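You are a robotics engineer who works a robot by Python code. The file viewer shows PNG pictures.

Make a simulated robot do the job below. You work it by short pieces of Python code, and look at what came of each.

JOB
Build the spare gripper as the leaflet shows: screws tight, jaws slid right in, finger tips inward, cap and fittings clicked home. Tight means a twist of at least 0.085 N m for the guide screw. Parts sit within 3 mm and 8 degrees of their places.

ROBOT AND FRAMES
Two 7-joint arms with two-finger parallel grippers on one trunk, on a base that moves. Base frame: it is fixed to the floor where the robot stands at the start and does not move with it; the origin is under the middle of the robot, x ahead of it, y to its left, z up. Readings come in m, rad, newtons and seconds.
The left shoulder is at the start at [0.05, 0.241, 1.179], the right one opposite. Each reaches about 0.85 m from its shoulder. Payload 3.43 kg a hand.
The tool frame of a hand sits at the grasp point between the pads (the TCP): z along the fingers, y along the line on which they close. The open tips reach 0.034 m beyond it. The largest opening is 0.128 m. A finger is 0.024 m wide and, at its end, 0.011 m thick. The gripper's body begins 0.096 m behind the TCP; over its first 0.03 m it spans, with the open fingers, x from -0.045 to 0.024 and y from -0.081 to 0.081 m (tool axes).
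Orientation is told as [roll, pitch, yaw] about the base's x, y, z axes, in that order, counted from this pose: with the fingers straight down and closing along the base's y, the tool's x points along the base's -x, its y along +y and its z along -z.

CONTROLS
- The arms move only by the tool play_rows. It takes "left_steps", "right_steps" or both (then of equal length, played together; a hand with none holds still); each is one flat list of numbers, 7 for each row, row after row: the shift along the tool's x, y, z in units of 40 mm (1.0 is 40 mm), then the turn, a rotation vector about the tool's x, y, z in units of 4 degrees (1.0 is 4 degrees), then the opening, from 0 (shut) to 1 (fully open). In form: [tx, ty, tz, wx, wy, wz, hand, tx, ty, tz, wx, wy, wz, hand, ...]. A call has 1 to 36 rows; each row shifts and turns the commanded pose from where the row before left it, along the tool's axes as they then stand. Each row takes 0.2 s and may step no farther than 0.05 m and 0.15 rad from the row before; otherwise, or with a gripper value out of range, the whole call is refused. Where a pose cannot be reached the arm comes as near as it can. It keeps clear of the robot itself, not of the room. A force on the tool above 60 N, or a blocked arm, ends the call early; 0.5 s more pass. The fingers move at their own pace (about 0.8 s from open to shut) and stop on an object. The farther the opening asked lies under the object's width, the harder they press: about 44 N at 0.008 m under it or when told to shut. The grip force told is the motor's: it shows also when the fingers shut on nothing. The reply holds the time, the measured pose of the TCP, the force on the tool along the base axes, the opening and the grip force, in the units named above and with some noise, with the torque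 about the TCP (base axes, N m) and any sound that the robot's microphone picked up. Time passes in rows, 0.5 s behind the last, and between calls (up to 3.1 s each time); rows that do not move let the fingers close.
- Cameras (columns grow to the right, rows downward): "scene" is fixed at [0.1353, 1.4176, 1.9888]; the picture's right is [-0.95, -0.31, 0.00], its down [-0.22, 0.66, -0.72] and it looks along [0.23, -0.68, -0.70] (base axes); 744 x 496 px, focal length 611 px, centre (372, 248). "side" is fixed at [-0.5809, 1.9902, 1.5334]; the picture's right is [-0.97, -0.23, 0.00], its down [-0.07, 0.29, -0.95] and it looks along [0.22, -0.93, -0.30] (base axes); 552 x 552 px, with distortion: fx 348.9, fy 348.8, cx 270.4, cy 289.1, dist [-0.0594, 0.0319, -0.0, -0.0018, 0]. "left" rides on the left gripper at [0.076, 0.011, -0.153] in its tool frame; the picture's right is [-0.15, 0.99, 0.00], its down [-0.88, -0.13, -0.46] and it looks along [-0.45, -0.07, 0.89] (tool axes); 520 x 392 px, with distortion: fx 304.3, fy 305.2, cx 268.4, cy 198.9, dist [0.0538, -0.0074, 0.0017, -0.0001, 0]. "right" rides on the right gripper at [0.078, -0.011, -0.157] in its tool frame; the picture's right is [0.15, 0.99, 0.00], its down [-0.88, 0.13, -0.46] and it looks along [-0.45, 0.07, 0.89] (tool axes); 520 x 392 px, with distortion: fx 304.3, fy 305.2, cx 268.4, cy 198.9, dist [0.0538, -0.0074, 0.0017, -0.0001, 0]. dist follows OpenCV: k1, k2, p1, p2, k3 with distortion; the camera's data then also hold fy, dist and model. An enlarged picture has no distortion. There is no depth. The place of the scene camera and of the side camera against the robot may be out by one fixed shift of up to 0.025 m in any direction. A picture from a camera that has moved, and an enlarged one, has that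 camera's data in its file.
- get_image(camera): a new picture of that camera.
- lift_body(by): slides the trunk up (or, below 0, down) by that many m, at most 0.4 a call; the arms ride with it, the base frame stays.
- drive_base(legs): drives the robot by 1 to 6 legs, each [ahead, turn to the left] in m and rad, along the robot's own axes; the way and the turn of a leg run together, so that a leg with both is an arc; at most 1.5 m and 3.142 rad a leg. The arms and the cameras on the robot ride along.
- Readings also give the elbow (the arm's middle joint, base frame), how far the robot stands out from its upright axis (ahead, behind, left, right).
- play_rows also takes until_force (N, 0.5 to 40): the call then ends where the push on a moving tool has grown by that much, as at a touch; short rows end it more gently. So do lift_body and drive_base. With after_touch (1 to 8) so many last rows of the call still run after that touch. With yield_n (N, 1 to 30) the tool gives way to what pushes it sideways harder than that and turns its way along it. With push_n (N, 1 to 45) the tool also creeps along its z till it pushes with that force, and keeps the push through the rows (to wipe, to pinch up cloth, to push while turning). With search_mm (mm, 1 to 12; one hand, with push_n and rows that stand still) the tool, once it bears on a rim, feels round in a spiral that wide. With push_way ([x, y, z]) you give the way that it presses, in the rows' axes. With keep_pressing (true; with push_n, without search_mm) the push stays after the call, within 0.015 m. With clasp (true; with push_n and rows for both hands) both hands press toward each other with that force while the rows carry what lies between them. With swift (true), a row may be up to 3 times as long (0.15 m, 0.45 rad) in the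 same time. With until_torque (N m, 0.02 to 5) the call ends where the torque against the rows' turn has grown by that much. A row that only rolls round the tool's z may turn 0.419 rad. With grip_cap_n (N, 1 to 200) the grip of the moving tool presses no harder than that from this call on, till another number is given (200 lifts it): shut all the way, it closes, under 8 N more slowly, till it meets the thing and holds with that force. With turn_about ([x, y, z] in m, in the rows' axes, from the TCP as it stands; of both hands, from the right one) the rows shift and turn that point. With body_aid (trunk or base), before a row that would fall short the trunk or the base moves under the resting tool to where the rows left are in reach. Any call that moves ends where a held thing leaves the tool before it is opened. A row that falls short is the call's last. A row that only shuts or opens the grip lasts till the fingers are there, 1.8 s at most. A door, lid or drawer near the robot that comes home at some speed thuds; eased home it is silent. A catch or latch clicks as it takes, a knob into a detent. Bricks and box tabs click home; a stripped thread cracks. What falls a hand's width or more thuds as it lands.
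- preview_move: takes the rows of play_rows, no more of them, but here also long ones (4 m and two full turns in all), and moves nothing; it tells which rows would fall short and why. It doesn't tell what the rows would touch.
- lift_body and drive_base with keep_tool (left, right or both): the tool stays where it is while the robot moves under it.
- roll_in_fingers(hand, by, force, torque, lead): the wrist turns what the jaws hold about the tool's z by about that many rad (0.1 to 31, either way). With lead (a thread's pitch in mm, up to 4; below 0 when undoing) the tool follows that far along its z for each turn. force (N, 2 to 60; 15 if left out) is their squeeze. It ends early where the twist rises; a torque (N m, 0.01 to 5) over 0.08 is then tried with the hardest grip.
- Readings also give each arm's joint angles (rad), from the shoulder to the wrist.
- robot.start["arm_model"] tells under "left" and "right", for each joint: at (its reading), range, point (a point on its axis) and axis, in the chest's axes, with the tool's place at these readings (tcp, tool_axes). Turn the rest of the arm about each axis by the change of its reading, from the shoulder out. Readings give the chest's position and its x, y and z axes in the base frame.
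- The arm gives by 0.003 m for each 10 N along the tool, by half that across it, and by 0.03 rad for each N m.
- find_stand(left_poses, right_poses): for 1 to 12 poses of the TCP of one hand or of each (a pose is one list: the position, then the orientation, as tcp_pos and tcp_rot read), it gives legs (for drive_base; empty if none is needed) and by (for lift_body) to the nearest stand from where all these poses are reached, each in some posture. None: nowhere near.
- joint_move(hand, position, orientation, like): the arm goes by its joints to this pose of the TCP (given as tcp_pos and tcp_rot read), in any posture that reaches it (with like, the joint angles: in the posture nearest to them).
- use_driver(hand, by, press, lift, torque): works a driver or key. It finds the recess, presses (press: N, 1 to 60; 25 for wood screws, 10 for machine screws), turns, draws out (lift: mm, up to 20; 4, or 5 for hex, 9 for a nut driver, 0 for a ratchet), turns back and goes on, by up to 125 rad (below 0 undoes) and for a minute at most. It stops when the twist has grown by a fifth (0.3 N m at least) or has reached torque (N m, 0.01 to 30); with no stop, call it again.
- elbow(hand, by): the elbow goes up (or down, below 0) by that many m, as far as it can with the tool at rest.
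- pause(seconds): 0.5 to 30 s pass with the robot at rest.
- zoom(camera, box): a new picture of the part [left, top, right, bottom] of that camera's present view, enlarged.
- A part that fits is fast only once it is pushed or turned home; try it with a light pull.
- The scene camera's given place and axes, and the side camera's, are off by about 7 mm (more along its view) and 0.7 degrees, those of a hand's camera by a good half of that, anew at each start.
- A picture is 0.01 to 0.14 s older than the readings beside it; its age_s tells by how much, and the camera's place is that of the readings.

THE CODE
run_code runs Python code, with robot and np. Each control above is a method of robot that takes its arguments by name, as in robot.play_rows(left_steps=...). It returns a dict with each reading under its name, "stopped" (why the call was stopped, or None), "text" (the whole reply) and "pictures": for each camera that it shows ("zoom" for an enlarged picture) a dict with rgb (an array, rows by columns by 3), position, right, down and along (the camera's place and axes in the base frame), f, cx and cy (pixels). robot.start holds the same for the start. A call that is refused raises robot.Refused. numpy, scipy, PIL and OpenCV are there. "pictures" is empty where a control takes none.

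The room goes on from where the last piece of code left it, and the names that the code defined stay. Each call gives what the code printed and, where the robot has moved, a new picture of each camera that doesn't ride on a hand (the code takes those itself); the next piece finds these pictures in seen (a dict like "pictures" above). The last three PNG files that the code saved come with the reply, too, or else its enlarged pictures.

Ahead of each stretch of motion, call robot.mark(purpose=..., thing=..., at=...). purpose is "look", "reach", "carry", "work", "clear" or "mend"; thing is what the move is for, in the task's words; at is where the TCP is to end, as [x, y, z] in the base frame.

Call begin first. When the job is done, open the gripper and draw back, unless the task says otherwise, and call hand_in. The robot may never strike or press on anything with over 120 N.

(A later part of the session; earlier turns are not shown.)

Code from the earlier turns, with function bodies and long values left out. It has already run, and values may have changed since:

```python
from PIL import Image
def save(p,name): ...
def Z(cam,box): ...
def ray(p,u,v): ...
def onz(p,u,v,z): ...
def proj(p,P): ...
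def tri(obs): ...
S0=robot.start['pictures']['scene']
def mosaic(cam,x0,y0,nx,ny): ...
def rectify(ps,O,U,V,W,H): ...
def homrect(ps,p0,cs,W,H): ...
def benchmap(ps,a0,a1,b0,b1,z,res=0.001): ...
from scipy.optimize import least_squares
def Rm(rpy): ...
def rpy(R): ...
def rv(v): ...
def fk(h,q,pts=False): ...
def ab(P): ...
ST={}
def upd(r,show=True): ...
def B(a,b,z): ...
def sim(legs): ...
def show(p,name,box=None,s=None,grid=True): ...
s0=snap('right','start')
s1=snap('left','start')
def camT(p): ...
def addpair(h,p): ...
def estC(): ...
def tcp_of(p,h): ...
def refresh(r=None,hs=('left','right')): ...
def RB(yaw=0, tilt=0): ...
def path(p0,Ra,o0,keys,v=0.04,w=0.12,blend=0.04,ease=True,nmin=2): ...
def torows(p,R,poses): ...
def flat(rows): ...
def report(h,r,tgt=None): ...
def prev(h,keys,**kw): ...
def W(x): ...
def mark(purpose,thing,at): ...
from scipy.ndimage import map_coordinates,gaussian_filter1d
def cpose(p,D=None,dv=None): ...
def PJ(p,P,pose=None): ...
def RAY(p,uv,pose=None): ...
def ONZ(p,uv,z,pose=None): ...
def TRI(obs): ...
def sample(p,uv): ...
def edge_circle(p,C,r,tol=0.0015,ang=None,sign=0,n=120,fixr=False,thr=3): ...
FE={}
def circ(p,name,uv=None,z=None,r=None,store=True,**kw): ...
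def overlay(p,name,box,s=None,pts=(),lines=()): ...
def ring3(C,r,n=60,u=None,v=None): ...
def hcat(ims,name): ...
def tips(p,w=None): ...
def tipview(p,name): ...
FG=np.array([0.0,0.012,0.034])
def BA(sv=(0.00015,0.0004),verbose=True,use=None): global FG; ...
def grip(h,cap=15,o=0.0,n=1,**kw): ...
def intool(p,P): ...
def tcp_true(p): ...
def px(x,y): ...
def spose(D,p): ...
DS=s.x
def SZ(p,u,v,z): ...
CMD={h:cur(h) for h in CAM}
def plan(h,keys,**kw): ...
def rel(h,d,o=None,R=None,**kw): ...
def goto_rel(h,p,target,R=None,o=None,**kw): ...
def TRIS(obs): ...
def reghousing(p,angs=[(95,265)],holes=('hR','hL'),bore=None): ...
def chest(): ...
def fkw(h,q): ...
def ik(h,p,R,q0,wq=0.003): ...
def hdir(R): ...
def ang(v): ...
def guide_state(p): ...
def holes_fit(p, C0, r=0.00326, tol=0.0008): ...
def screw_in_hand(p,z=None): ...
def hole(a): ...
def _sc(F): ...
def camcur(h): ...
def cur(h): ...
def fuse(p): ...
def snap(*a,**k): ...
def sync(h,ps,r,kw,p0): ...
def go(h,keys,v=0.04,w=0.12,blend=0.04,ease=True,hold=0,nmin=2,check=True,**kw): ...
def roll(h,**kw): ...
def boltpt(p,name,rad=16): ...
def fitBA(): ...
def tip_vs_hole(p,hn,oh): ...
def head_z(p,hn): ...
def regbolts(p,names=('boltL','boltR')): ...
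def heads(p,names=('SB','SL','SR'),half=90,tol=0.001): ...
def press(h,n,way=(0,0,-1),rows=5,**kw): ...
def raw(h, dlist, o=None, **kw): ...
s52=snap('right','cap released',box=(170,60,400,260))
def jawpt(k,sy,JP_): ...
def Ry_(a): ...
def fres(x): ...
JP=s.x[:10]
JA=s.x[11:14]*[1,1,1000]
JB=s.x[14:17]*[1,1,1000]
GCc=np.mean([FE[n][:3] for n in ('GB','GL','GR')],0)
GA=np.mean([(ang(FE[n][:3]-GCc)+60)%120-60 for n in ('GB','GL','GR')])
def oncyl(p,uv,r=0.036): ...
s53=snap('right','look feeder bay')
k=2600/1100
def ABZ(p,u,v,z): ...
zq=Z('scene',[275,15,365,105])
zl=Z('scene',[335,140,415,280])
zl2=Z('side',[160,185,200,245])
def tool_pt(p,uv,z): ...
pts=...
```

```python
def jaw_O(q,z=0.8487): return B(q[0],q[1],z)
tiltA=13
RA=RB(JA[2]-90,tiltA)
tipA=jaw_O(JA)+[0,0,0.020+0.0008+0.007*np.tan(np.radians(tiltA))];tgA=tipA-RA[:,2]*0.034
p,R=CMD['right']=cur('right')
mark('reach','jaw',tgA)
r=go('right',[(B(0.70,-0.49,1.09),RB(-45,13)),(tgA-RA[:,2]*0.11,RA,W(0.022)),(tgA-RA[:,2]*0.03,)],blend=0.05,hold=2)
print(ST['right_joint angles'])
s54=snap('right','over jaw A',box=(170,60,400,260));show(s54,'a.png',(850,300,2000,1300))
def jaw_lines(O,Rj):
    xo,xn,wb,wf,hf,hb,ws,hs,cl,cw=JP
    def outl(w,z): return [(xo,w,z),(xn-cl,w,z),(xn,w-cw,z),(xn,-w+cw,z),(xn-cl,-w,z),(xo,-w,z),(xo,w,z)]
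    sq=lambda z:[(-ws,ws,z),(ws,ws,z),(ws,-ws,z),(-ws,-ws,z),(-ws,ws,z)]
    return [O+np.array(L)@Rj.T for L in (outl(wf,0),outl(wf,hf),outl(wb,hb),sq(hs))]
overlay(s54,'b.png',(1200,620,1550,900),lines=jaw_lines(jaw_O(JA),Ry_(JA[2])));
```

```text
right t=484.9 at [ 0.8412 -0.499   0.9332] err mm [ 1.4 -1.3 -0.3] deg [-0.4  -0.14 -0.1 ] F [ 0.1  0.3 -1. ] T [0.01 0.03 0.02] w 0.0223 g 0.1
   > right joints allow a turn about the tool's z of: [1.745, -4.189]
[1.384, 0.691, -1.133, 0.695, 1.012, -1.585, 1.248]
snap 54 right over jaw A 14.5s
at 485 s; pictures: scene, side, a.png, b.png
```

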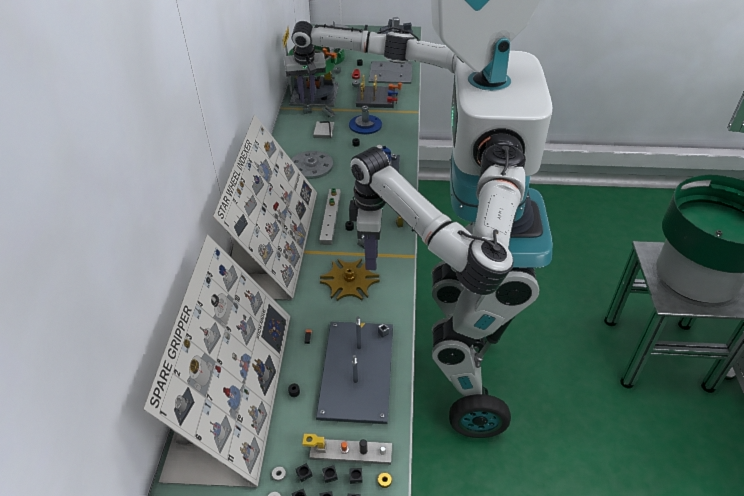

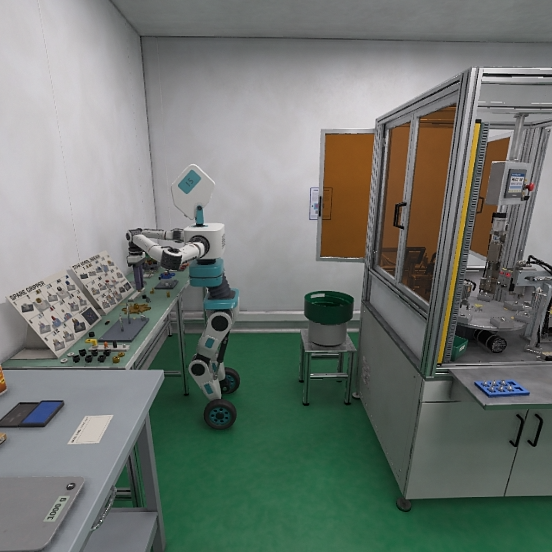

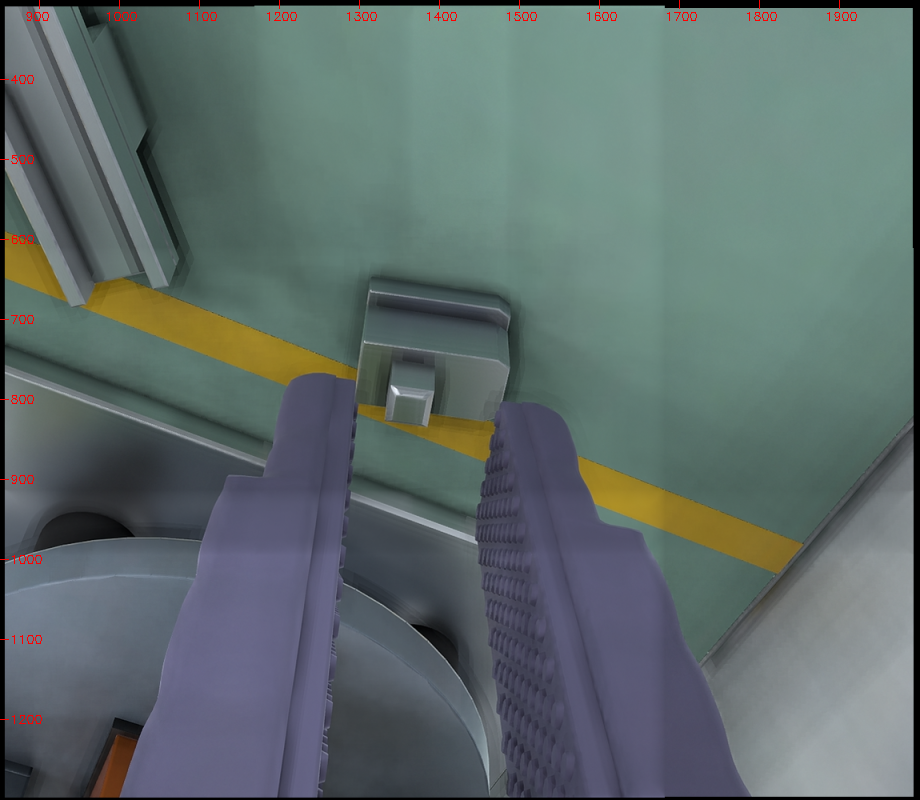

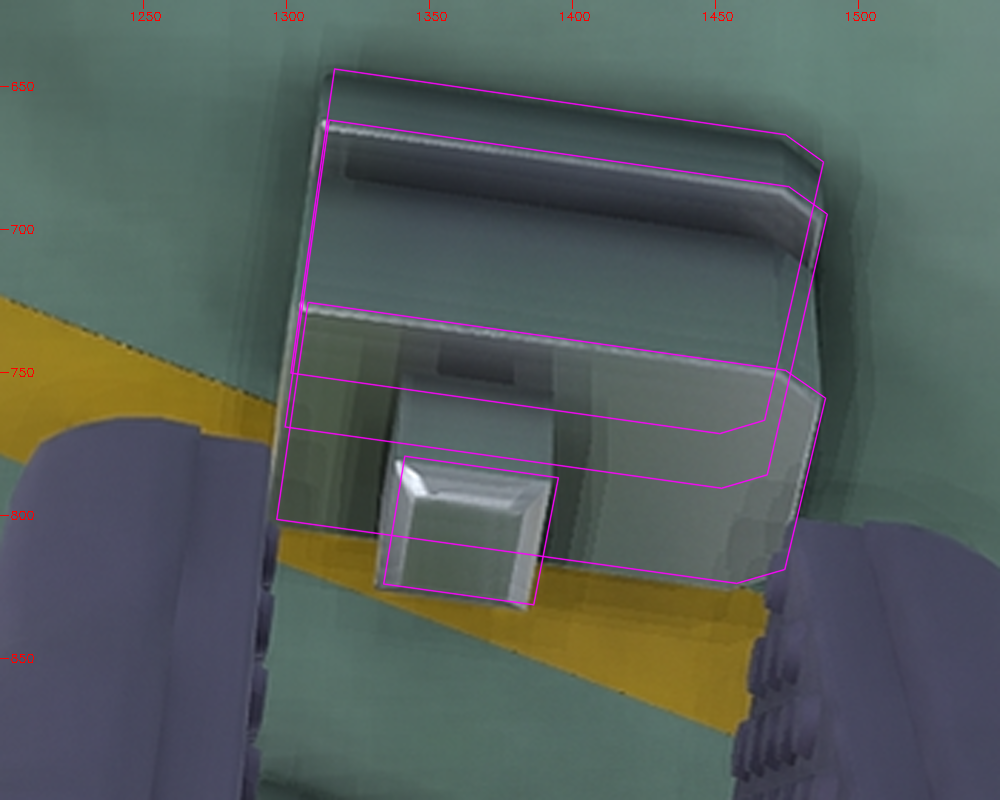

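```python
import inspect
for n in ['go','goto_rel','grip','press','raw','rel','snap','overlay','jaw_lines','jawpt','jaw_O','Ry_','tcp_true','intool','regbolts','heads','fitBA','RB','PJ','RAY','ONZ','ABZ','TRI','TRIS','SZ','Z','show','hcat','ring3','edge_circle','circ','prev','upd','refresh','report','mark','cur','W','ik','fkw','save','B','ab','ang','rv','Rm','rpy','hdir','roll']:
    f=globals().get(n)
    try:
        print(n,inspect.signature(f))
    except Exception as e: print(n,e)
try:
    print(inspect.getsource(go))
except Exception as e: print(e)
print(JP, JA, JB, tgA, ab(tgA))
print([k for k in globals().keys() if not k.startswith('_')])
```

```text
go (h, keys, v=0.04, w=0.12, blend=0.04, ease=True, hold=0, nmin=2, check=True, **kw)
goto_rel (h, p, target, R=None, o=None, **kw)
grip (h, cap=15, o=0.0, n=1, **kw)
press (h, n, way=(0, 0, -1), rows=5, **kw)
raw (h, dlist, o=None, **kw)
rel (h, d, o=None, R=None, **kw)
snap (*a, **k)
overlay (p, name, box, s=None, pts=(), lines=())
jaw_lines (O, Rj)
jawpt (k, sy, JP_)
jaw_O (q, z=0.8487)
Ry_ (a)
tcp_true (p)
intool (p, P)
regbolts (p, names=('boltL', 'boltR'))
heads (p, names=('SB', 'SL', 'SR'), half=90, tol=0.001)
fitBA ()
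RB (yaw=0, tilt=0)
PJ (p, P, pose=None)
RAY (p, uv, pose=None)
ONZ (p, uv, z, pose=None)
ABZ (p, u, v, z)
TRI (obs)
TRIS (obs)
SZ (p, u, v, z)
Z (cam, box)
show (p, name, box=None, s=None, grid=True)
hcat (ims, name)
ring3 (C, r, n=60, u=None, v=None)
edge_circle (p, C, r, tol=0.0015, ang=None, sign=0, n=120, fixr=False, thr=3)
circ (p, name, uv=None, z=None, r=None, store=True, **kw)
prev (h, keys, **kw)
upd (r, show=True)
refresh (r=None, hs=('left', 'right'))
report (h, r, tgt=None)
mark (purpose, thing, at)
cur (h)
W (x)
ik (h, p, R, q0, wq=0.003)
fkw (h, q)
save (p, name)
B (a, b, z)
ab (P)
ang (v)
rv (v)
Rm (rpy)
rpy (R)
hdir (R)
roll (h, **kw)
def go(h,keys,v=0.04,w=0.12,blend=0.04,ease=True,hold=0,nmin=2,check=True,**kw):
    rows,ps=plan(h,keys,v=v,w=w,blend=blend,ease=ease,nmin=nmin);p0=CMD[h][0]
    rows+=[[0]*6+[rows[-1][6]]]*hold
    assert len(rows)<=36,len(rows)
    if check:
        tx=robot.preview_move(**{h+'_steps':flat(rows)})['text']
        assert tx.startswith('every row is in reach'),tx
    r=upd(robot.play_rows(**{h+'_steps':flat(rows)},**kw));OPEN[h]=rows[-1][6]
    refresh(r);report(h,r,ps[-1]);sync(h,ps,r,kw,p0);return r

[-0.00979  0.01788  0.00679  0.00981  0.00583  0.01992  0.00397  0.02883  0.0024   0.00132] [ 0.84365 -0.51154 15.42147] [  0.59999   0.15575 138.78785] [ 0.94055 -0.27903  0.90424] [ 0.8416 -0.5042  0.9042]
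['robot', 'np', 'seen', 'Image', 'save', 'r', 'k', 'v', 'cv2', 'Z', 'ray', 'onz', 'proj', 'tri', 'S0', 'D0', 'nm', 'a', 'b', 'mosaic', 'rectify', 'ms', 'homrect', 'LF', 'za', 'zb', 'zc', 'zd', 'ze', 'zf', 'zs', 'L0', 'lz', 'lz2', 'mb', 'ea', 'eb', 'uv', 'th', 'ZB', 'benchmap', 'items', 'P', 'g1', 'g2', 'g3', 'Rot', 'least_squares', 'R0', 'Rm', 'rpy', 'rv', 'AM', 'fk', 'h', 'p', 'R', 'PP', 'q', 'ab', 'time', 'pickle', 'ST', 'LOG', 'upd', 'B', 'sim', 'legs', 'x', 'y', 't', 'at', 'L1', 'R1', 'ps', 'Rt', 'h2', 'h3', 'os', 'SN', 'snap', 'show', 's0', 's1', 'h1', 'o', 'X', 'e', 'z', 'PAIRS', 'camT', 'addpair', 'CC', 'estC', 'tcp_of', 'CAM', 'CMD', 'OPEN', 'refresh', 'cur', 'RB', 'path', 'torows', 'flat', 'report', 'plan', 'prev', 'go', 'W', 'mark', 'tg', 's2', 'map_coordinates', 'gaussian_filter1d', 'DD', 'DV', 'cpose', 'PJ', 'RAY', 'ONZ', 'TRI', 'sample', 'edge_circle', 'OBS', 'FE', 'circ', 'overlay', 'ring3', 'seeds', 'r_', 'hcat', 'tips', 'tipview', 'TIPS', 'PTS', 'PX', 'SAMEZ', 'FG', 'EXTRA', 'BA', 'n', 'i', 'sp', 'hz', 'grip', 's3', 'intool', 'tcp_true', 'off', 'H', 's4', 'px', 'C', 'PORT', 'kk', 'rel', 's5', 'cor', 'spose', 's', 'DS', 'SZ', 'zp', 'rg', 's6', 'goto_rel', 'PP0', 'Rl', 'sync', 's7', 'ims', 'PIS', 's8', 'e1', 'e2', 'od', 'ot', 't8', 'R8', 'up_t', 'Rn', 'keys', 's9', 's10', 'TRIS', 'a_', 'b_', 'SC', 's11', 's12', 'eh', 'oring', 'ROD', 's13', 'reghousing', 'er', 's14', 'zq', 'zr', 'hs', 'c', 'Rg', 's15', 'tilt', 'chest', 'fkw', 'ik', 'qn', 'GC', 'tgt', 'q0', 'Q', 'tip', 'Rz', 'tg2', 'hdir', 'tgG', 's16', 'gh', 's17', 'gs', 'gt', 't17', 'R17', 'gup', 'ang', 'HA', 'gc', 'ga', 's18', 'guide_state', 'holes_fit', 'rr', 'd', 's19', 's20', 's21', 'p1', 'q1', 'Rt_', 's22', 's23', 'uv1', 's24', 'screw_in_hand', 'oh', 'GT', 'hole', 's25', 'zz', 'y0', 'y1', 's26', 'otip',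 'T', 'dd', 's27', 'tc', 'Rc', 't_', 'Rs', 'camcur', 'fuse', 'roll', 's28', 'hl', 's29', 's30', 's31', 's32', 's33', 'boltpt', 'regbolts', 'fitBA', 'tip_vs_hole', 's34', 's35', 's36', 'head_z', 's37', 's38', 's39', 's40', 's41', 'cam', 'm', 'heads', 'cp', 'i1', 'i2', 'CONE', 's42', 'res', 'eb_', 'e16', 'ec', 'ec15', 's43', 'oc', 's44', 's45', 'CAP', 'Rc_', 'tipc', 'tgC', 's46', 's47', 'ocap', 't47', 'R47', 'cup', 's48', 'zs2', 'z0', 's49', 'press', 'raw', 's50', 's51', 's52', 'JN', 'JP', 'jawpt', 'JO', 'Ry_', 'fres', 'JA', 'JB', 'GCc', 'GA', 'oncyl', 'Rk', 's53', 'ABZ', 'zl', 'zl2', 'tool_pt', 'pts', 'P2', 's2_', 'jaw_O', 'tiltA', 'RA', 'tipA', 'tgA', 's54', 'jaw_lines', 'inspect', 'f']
at 485 s; pictures: none, as the robot has not moved
```

```python
print(s54['rgb'].shape,{k:v for k,v in s54.items() if k!='rgb'})
show(s54,'a.png')
```

```text
(1300, 2600, 3) {'position': array([ 0.87276, -0.18301,  1.06759]), 'right': array([ 0.7883,  0.6144, -0.034 ]), 'down': array([ 0.4855, -0.587 ,  0.6478]), 'along': array([ 0.3781, -0.5271, -0.7611]), 'f': 1521.5, 'cx': 1342.0, 'cy': 994.5, 'h': 'right', 'tag': 'over jaw A', 'tcp': array([ 0.9385, -0.2735,  0.9336]), 'rot': array([ 0.   , -0.234, -1.052]), 'w': 0.0223, 'id': 54, 't': 484.9, 'pos0': array([ 0.8731, -0.1836,  1.0672])}
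at 485 s; pictures: a.png
```

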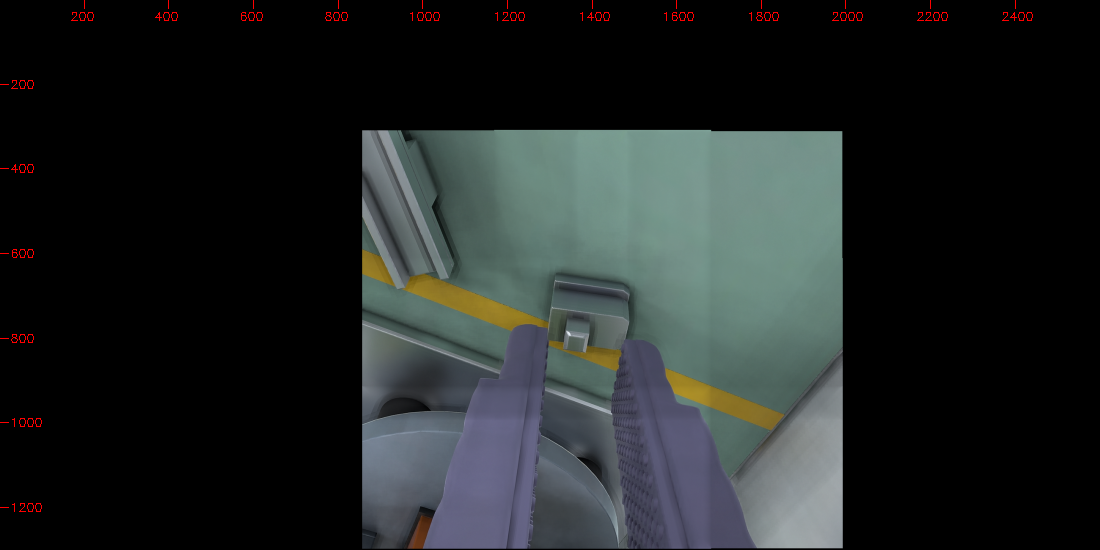

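```python
OA=jaw_O(JA);RjA=Ry_(JA[2])
print('stub top in tool at grasp',np.round(RA.T@(OA+[0,0,0.030]-tgA)*1000,1),'body top',np.round(RA.T@(OA+[0,0,0.0199]-tgA)*1000,1))
print('jaw axes in tool',np.round(RA.T@RjA,3))
print(FG, ab(tipA))
overlay(s54,'a.png',(1150,550,1650,950),lines=jaw_lines(OA,RjA))
im=robot.get_image(camera='scene')['pictures']['scene'];show(im,'b.png',s=1.6)
show(s52,'c.png')
```

```text
stub top in tool at grasp [-1.7  0.  26.6] body top [ 0.6  0.  36.5]
jaw axes in tool [[-0.     0.974 -0.225]
 [ 1.     0.     0.   ]
 [ 0.    -0.225 -0.974]]
[0.00069 0.01174 0.03381] [ 0.8436 -0.5115  0.8711]
at 485 s; pictures: a.png, b.png, c.png
```

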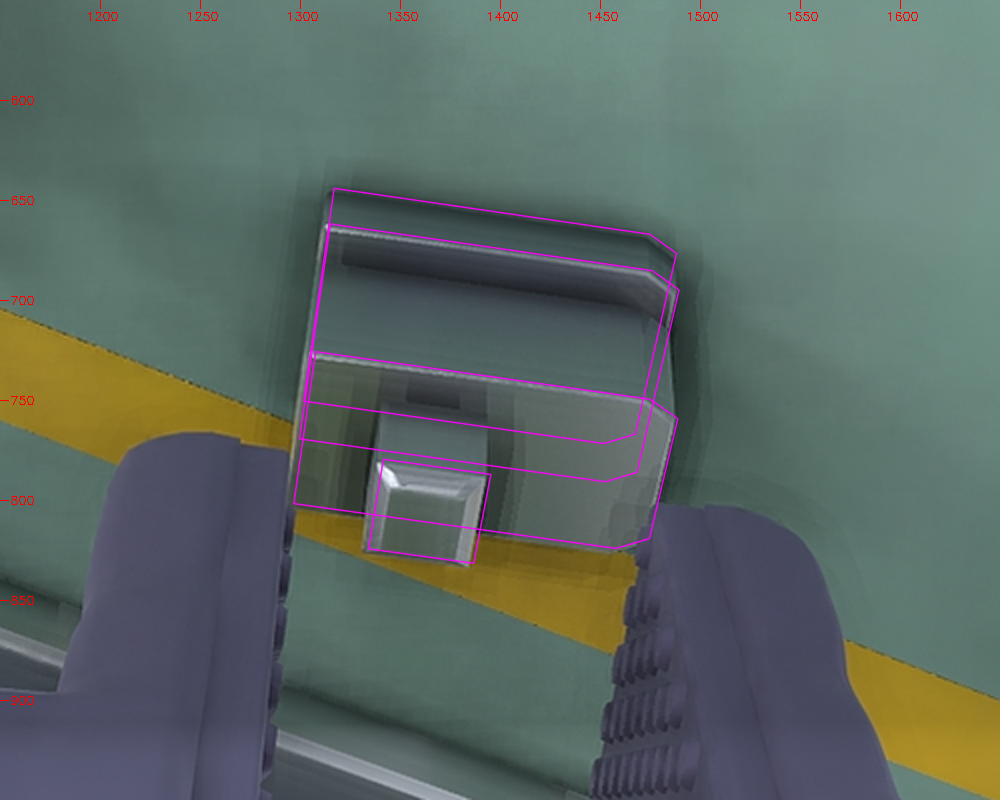

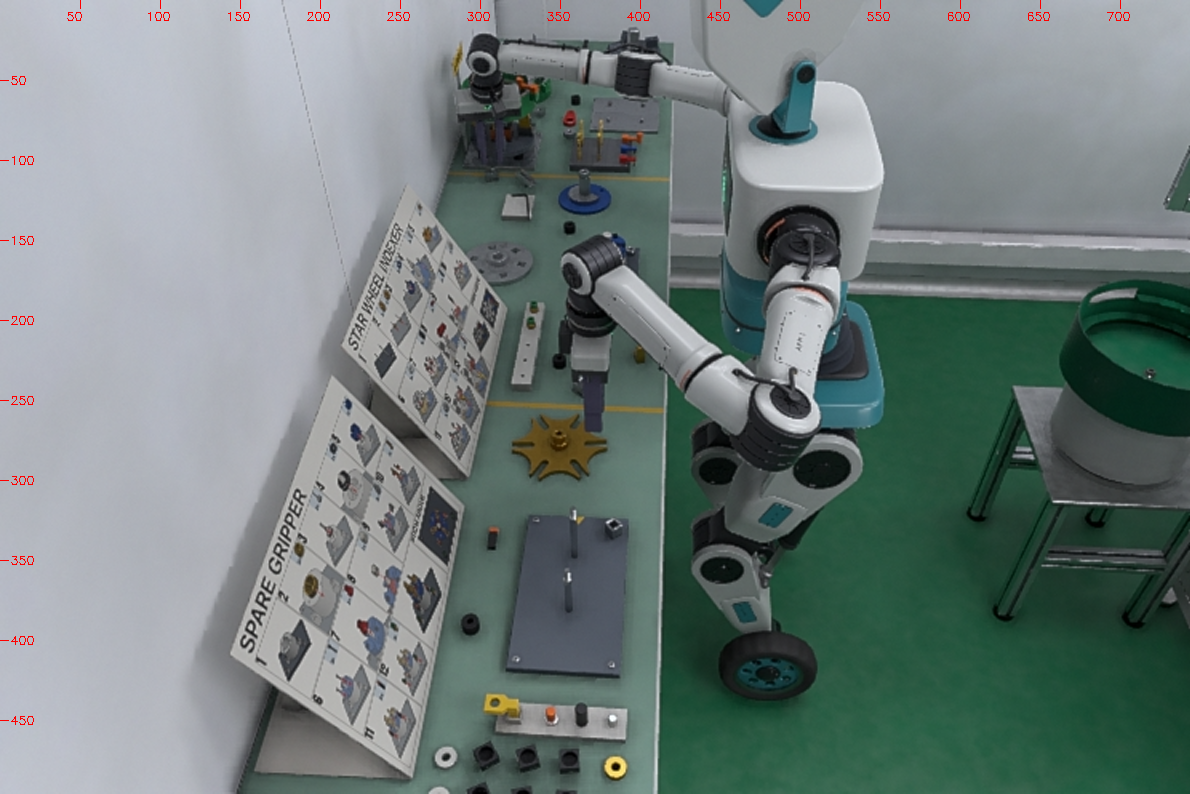

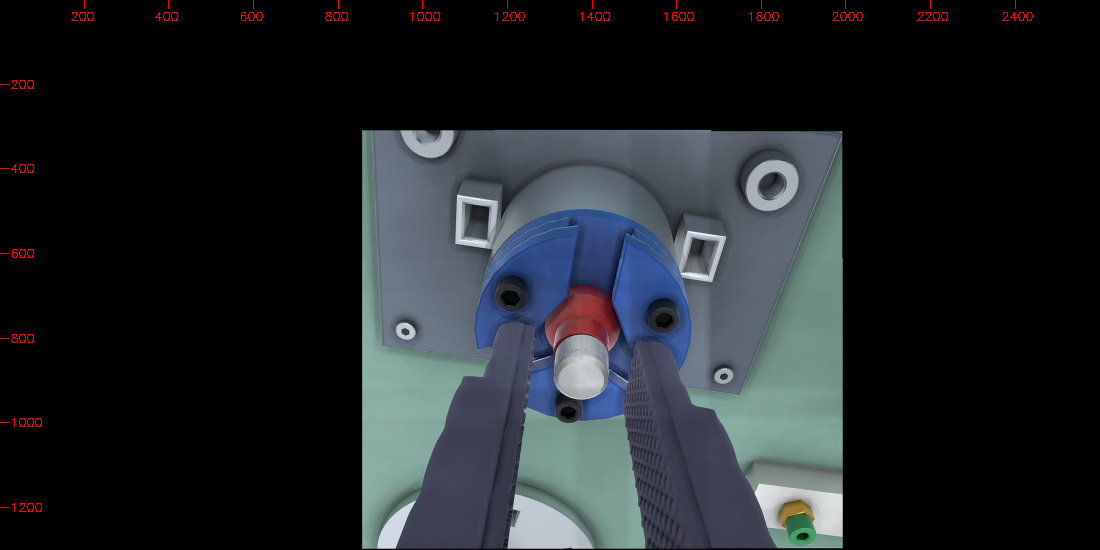

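```python
mark('reach','jaw',tgA)
tg=tgA-RA[:,1]*0.0003
r=goto_rel('right',s54,tg,R=RA,v=0.012,until_force=4,hold=1)
s55=snap('right','at jaw A',(170,100,400,230))
print('tcp vs target',np.round(ab(tcp_true(s55)[0]-tg)*1000,1))
overlay(s55,'a.png',(1100,600,1700,1050),lines=jaw_lines(OA,RjA))
```

```text
right t=486.5 at [ 0.842  -0.5031  0.9051] err mm [1.9 0.1 0.7] deg [-0.19 -0.24 -0.15] F [-0.2 -0.   0.4] T [-0.03  0.05  0.01] w 0.0223 g 0.1
   > right joints allow a turn about the tool's z of: [1.745, -4.189]
snap 55 right at jaw A 7.5s
tcp vs target [0.7 1.1 0.9]
at 487 s; pictures: scene, side, a.png
```

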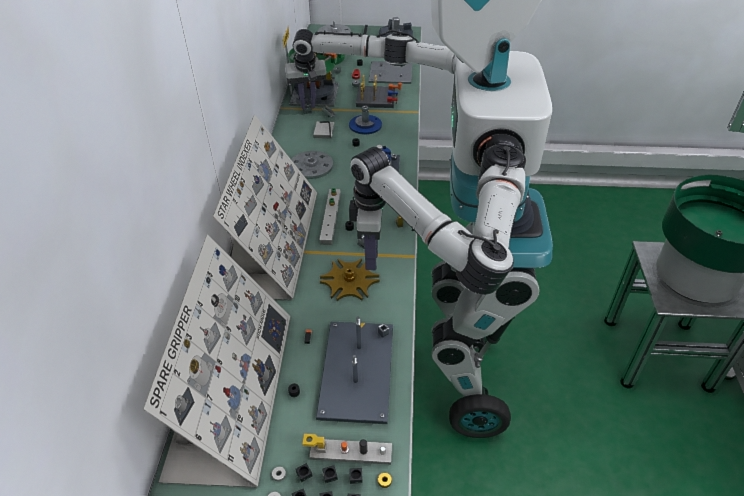

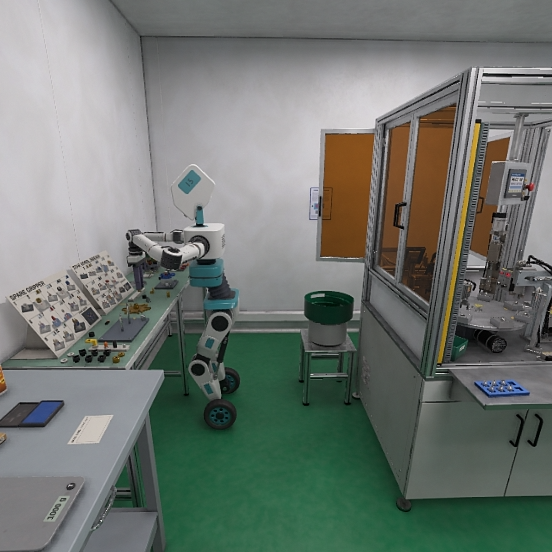

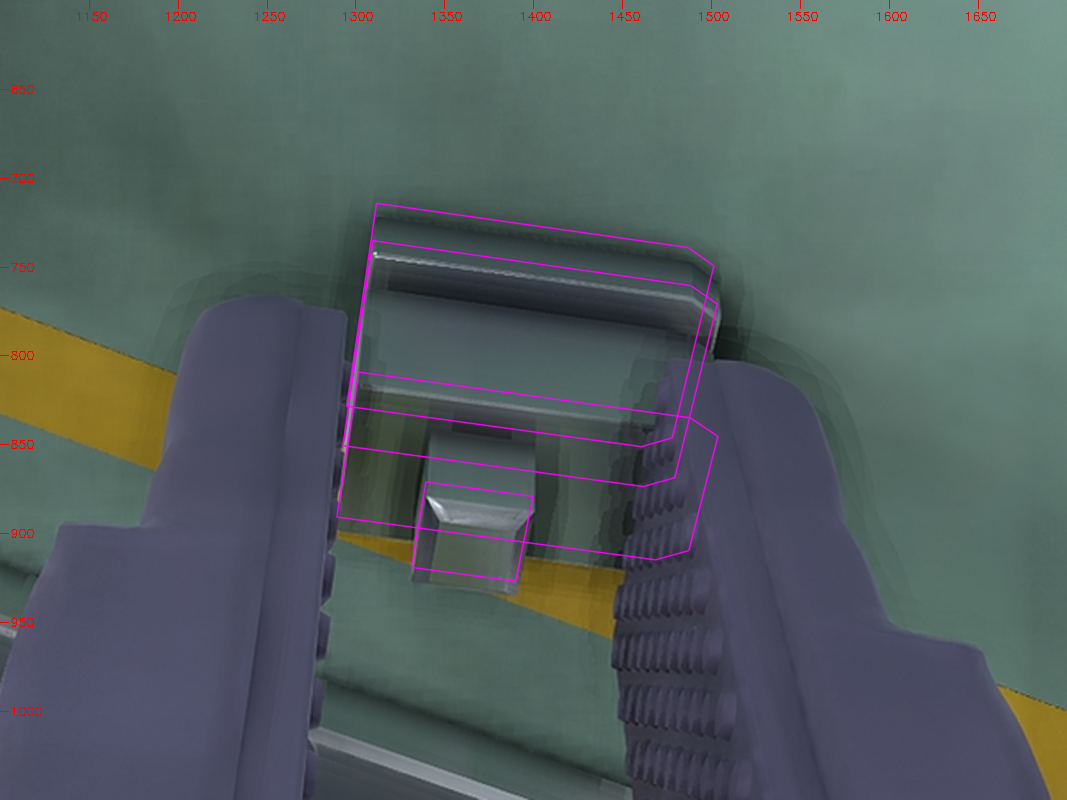

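```python
r=grip('right',cap=45,o=0.0)
s56=snap('right','jaw A gripped',(170,100,400,230))
overlay(s56,'a.png',(1100,600,1700,1050),lines=jaw_lines(OA,RjA))
```

```text
right t=487.3 at [ 0.842  -0.5031  0.9054] F [-0.1 -0.3  0.2] T [-0.01  0.04 -0.01] w 0.0070 g 44.0
   > right joints allow a turn about the tool's z of: [1.745, -4.189]
snap 56 right jaw A gripped 5.2s
at 487 s; pictures: scene, side, a.png
```

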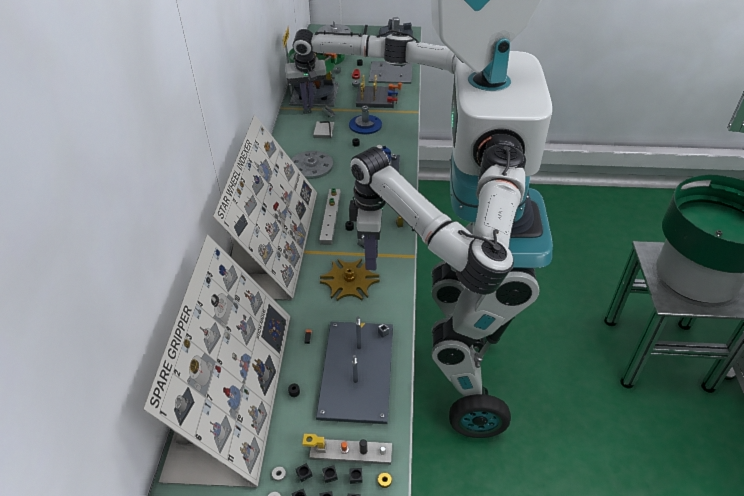

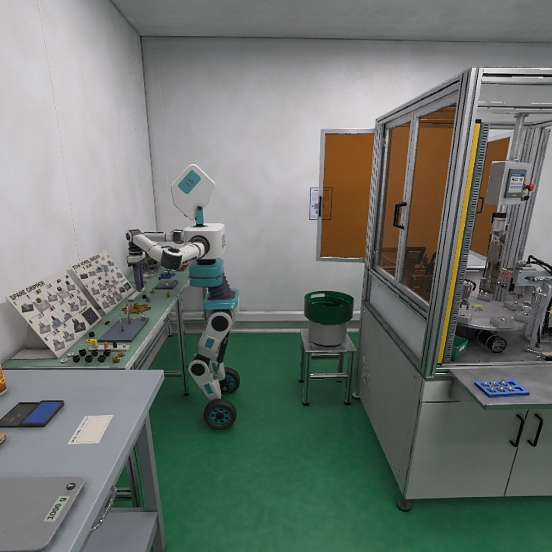

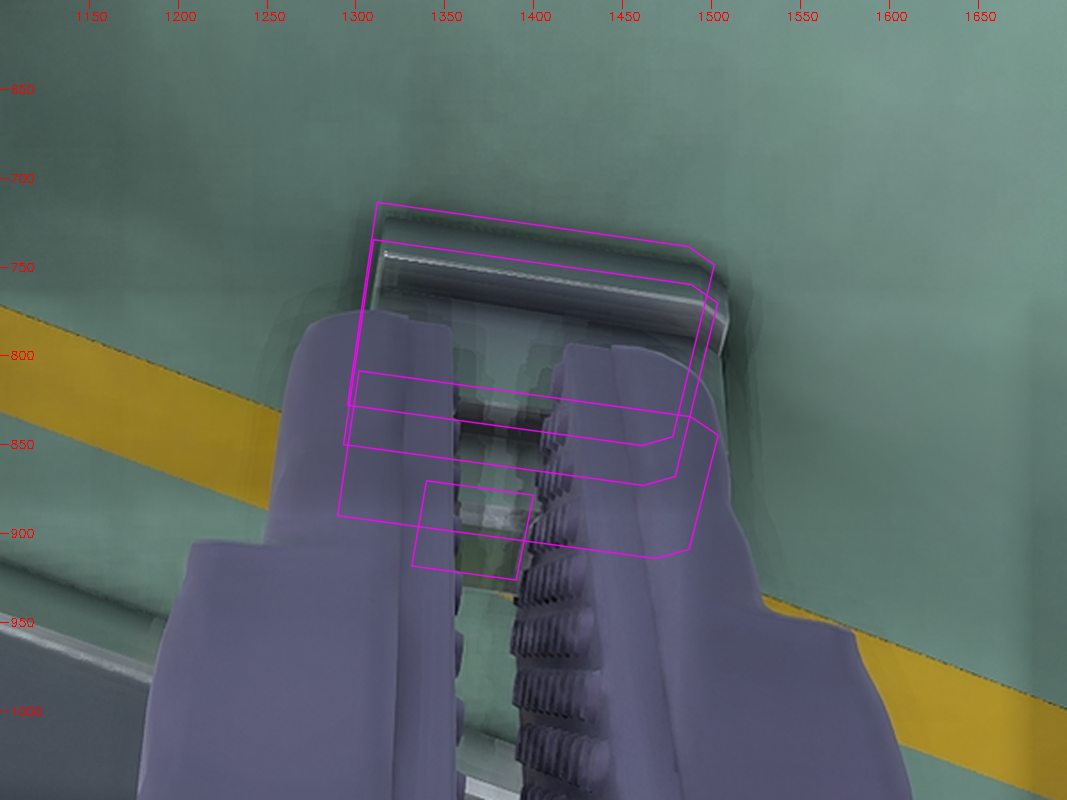

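```python
def seg_edges(p,A,Bq,tol=4,n=14,mode='ridge',sig=1.2):
    # image points of an edge near the projected 3D segment A-B. mode: ridge (bright line), grad, +/-: signed
    qa,qb=PJ(p,np.array([A,Bq]));t=(qb-qa)/np.linalg.norm(qb-qa);nn=np.array([-t[1],t[0]])
    ds=np.arange(-tol-4,tol+4,0.2);out=[]
    for s in np.linspace(0,1,n):
        c=qa+(qb-qa)*s
        I=np.mean([sample(p,c+k*t+ds[:,None]*nn) for k in (-2,-1,0,1,2)],0)
        if mode=='ridge': g=-gaussian_filter1d(I.sum(-1),sig/0.2,order=2)
        else:
            G=gaussian_filter1d(I,sig/0.2,axis=0,order=1);g=np.linalg.norm(G,axis=-1) if mode=='grad' else (1 if mode=='+' else -1)*G.sum(-1)
        g[np.abs(ds)>tol]=-1e9;k=g.argmax();out.append(c+ds[k]*nn)
    return np.array(out)
show(s55,'a.png',(1270,700,1540,960));show(s56,'b.png',(1270,700,1540,960))
print(np.round(JP*1000,2))
for s_ in (s55,s56): print(ab(tcp_true(s_)[0]),ab(s_['tcp']))
```

```text
[-9.79 17.88  6.79  9.81  5.83 19.92  3.97 28.83  2.4   1.32]
[ 0.842  -0.5031  0.9051] [ 0.8422 -0.5034  0.9051]
[ 0.842  -0.5031  0.9054] [ 0.8421 -0.5033  0.9053]
at 487 s; pictures: a.png, b.png
```

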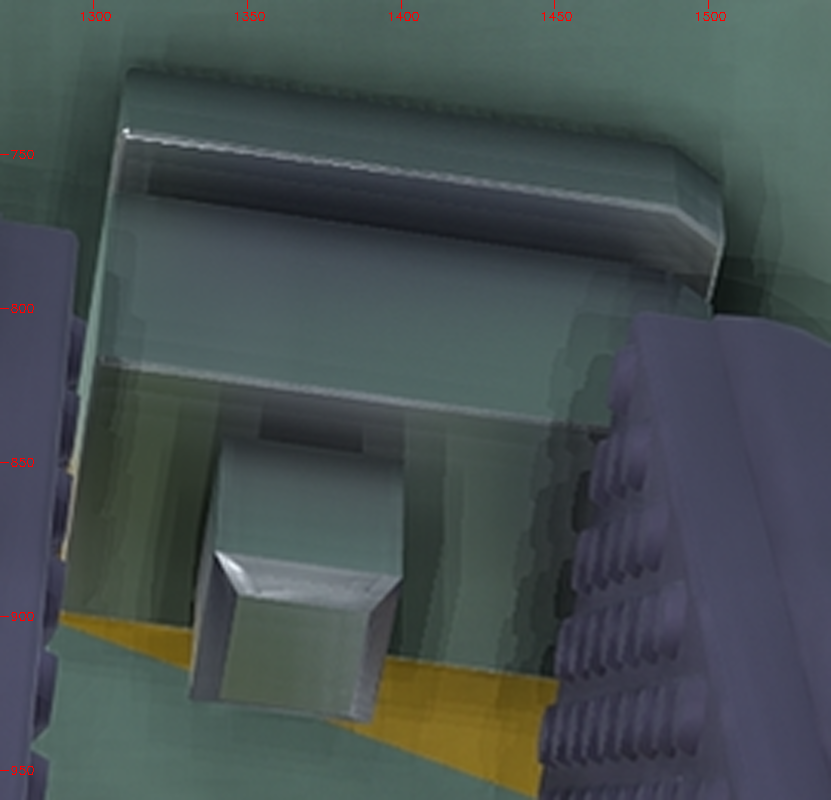

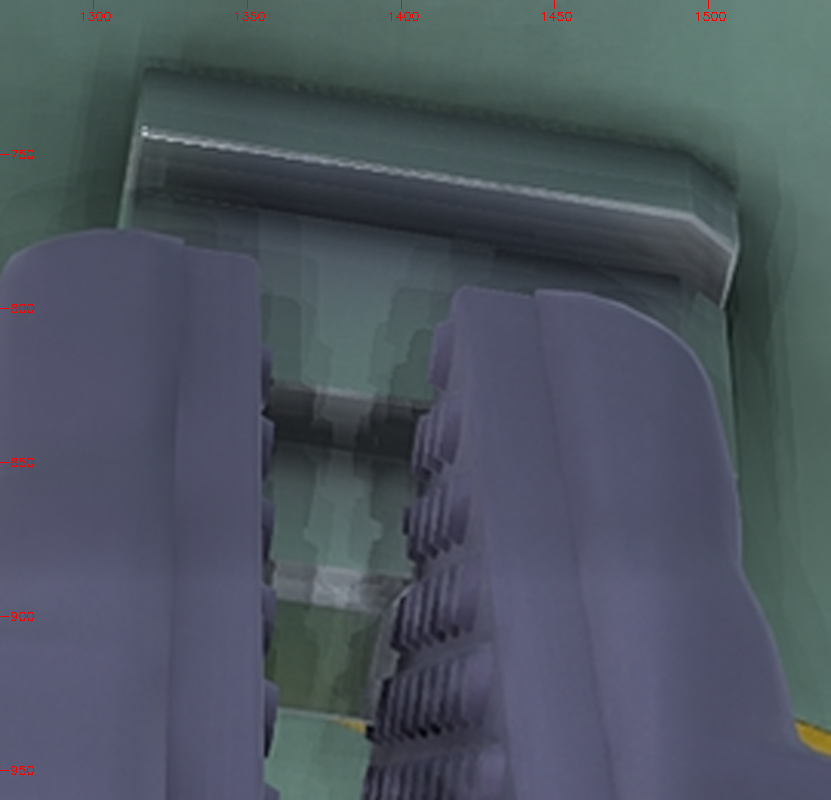

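```python
def fitjaw(p,pts,O0,yaw0,zsig=0.0005,tiltsig=0.2,R0_=None):
    Rb=Ry_(yaw0) if R0_ is None else R0_
    def res(x):
        O=O0+x[:3];Rj=Rb@rv(x[3:])
        e=[PJ(p,O+Rj@jawpt(k,sy,JP))-(u,v) for k,sy,u,v in pts]
        return np.r_[np.ravel(e)/0.7,x[2]/zsig,x[3:5]/np.radians(tiltsig)]
    s=least_squares(res,np.zeros(6),x_scale=1e-3);x=s.x
    O=O0+x[:3];Rj=Rb@rv(x[3:]);print('O',ab(O),'yaw %.2f'%ang(Rj[:,0]),'tilt',np.round(np.degrees(x[3:5]),2),'res',np.round(s.fun[:-3]*0.7,1))
    return O,Rj
p55=[('fo',1,1310.3,742.8),('fc',1,1489.5,768.3),('fn',1,1504.5,778),('fb',1,1311.5,722),('bo',1,1302,816.5),('bo',-1,1290,898.5),('so',1,1340,879),('sn',1,1400,887),('so',-1,1331.5,926.5),('sn',-1,1390.5,934)]
for zs_ in (0.00001,0.01): O55,R55=fitjaw(s55,p55,OA,JA[2],zsig=zs_)
p56=[('fo',1,1316.5,743),('fc',1,1495,770),('fn',1,1509.5,779.5),('fb',1,1316.5,722.5)]
for zs_ in (0.01,0.00001): O56,R56=fitjaw(s56,p56,OA+[0,0,0.0003],JA[2],zsig=zs_)
t56,Rt56=tcp_true(s56);oj=Rt56.T@(O56-t56);Rjt=Rt56.T@R56
print(np.round(oj*1000,2),np.round(Rjt,3))
```

```text
O [ 0.8443 -0.5126  0.8487] yaw 15.54 tilt [ 0.04 -0.09] res [ 0.1  0.3 -0.9 -0.3 -1.   0.3  1.  -0.1  0.2  0.5  0.4 -0.6  0.  -0.2 -0.  -0.1  0.4 -0.1 -0.1  0.2]
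O [ 0.8441 -0.5122  0.8495] yaw 15.50 tilt [-0.1  -0.07] res [-0.2 -0.1 -0.4 -0.5 -0.5  0.2  0.7 -0.4 -0.1  0.4 -0.  -0.2 -0.1 -0.2  0.2 -0.   0.2  0.3  0.   0.6]
O [ 0.8446 -0.5117  0.8503] yaw 15.09 tilt [-0.02  0.05] res [-0.9  0.4 -0.2 -0.5  0.1  0.4  1.  -0.4]
O [ 0.8449 -0.5124  0.849 ] yaw 15.10 tilt [-0.    0.04] res [-0.3  0.5 -0.8 -0.6 -0.5  0.2  1.6 -0.2]
[ 3.11  0.25 57.11] [[-0.003  0.975 -0.224]
 [ 1.     0.004  0.003]
 [ 0.004 -0.224 -0.975]]
at 487 s; pictures: none, as the robot has not moved
```

```python
O56,R56=fitjaw(s56,p56,np.r_[OA[:2],0.8496],JA[2],zsig=1e-5)
oj=Rt56.T@(O56-t56);Rjt=Rt56.T@R56;print(np.round(oj*1000,2))
print(GCc,GA)
GCb=B(0.5734,-0.1678,0.9114)
def slot_pose(sl,r,dz=0.0005,dy=0.0):
    Rj=Ry_(sl+GAd+180);return GCb+Rj@np.array([-r,dy,dz]),Rj
GAd=-0.7
def hand_for(O,Rj,o_,Rjt_):
    Rh=Rj@Rjt_.T;return O-Rh@o_,Rh
O,Rj=slot_pose(-60,0.061);tp,Rh=hand_for(O,Rj,oj,Rjt);print(ab(tp),hdir(Rh))
p0,Rc=CMD['right']
k1=p0-Rc[:,2]*0.035+[0,0,0.01]
keys=[(k1,Rc),(B(0.79,-0.43,1.0),RB(JA[2]-90+8,13)),(tp+Rj@[-0.012,0,0.035],Rh),(tp,Rh)]
prev('right',keys,blend=0.03)
```

```text
O [ 0.8448 -0.5121  0.8496] yaw 15.10 tilt [-0.01  0.05] res [-0.6  0.4 -0.5 -0.6 -0.2  0.3  1.3 -0.3]
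[ 3.32  0.18 56.45]
[ 0.59709 -0.01997  0.92542] -0.792007953740485
[ 0.5953 -0.226   0.9677] [0.7099 0.7043 0.    ]
22 rows: every row is in reach
at 487 s; pictures: scene, side
```

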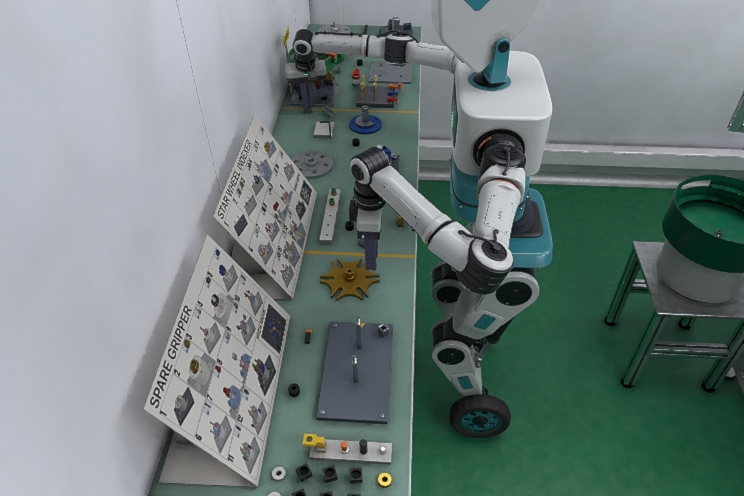

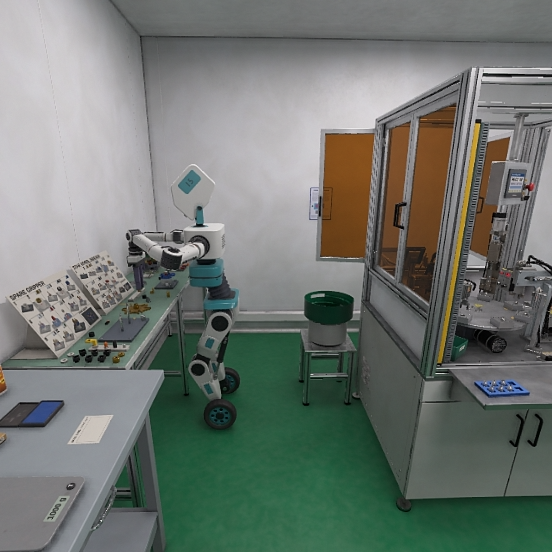

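```python
GAd=GA
O,Rj=slot_pose(-60,0.061);tp,Rh=hand_for(O,Rj,oj,Rjt)
keys=[(k1,Rc),(B(0.79,-0.43,1.0),RB(JA[2]-90+8,13)),(tp+Rj@[-0.012,0,0.035],Rh),(tp,Rh)]
mark('carry','jaw',tp)
r=go('right',keys,blend=0.03,hold=3)
s57=snap('right','jaw A at slot',(150,60,440,240))
def jaw_now(p,o_,Rjt_):
    t,Rt=tcp_true(p);return t+Rt@o_,Rt@Rjt_
def guide_lines(C=None,ga=None):
    C=GCb if C is None else C;ga=GAd if ga is None else ga;L=[]
    for sl in (60,180,-60):
        Rs=Ry_(sl+ga)
        for sy in (1,-1):
            xt=np.sqrt(0.036**2-0.0074**2);xf=np.sqrt(0.036**2-0.0104**2)
            L.append(C+np.array([(0.012,sy*0.0074,0.014),(xt,sy*0.0074,0.014),(xt,sy*0.0074,0.007),(xf,sy*0.0104,0.007),(xf,sy*0.0104,0),(0.036,0,0)])@Rs.T)
    L.append(ring3(C+[0,0,0.014],0.036,120))
    return L
On,Rn_=jaw_now(s57,oj,Rjt)
overlay(s57,'a.png',(1200,520,1950,1100),lines=jaw_lines(On,Rn_)+guide_lines()+[ring3(FE[n][:3],FE[n][3]) for n in ('SB','SL','SR')])
show(s57,'b.png',(1200,520,1950,1100))
```

```text
right t=492.4 at [ 0.5941 -0.2258  0.9653] err mm [-1.   0.2 -2.4] deg [-0.25 -0.02  0.19] F [ 0.5 -0.2  0.1] T [-0.01 -0.01  0.01] w 0.0070 g 43.8
   > right joints allow a turn about the tool's z of: [2.269, -3.491]
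snap 57 right jaw A at slot 8.9s
at 492 s; pictures: scene, side, a.png, b.png
```

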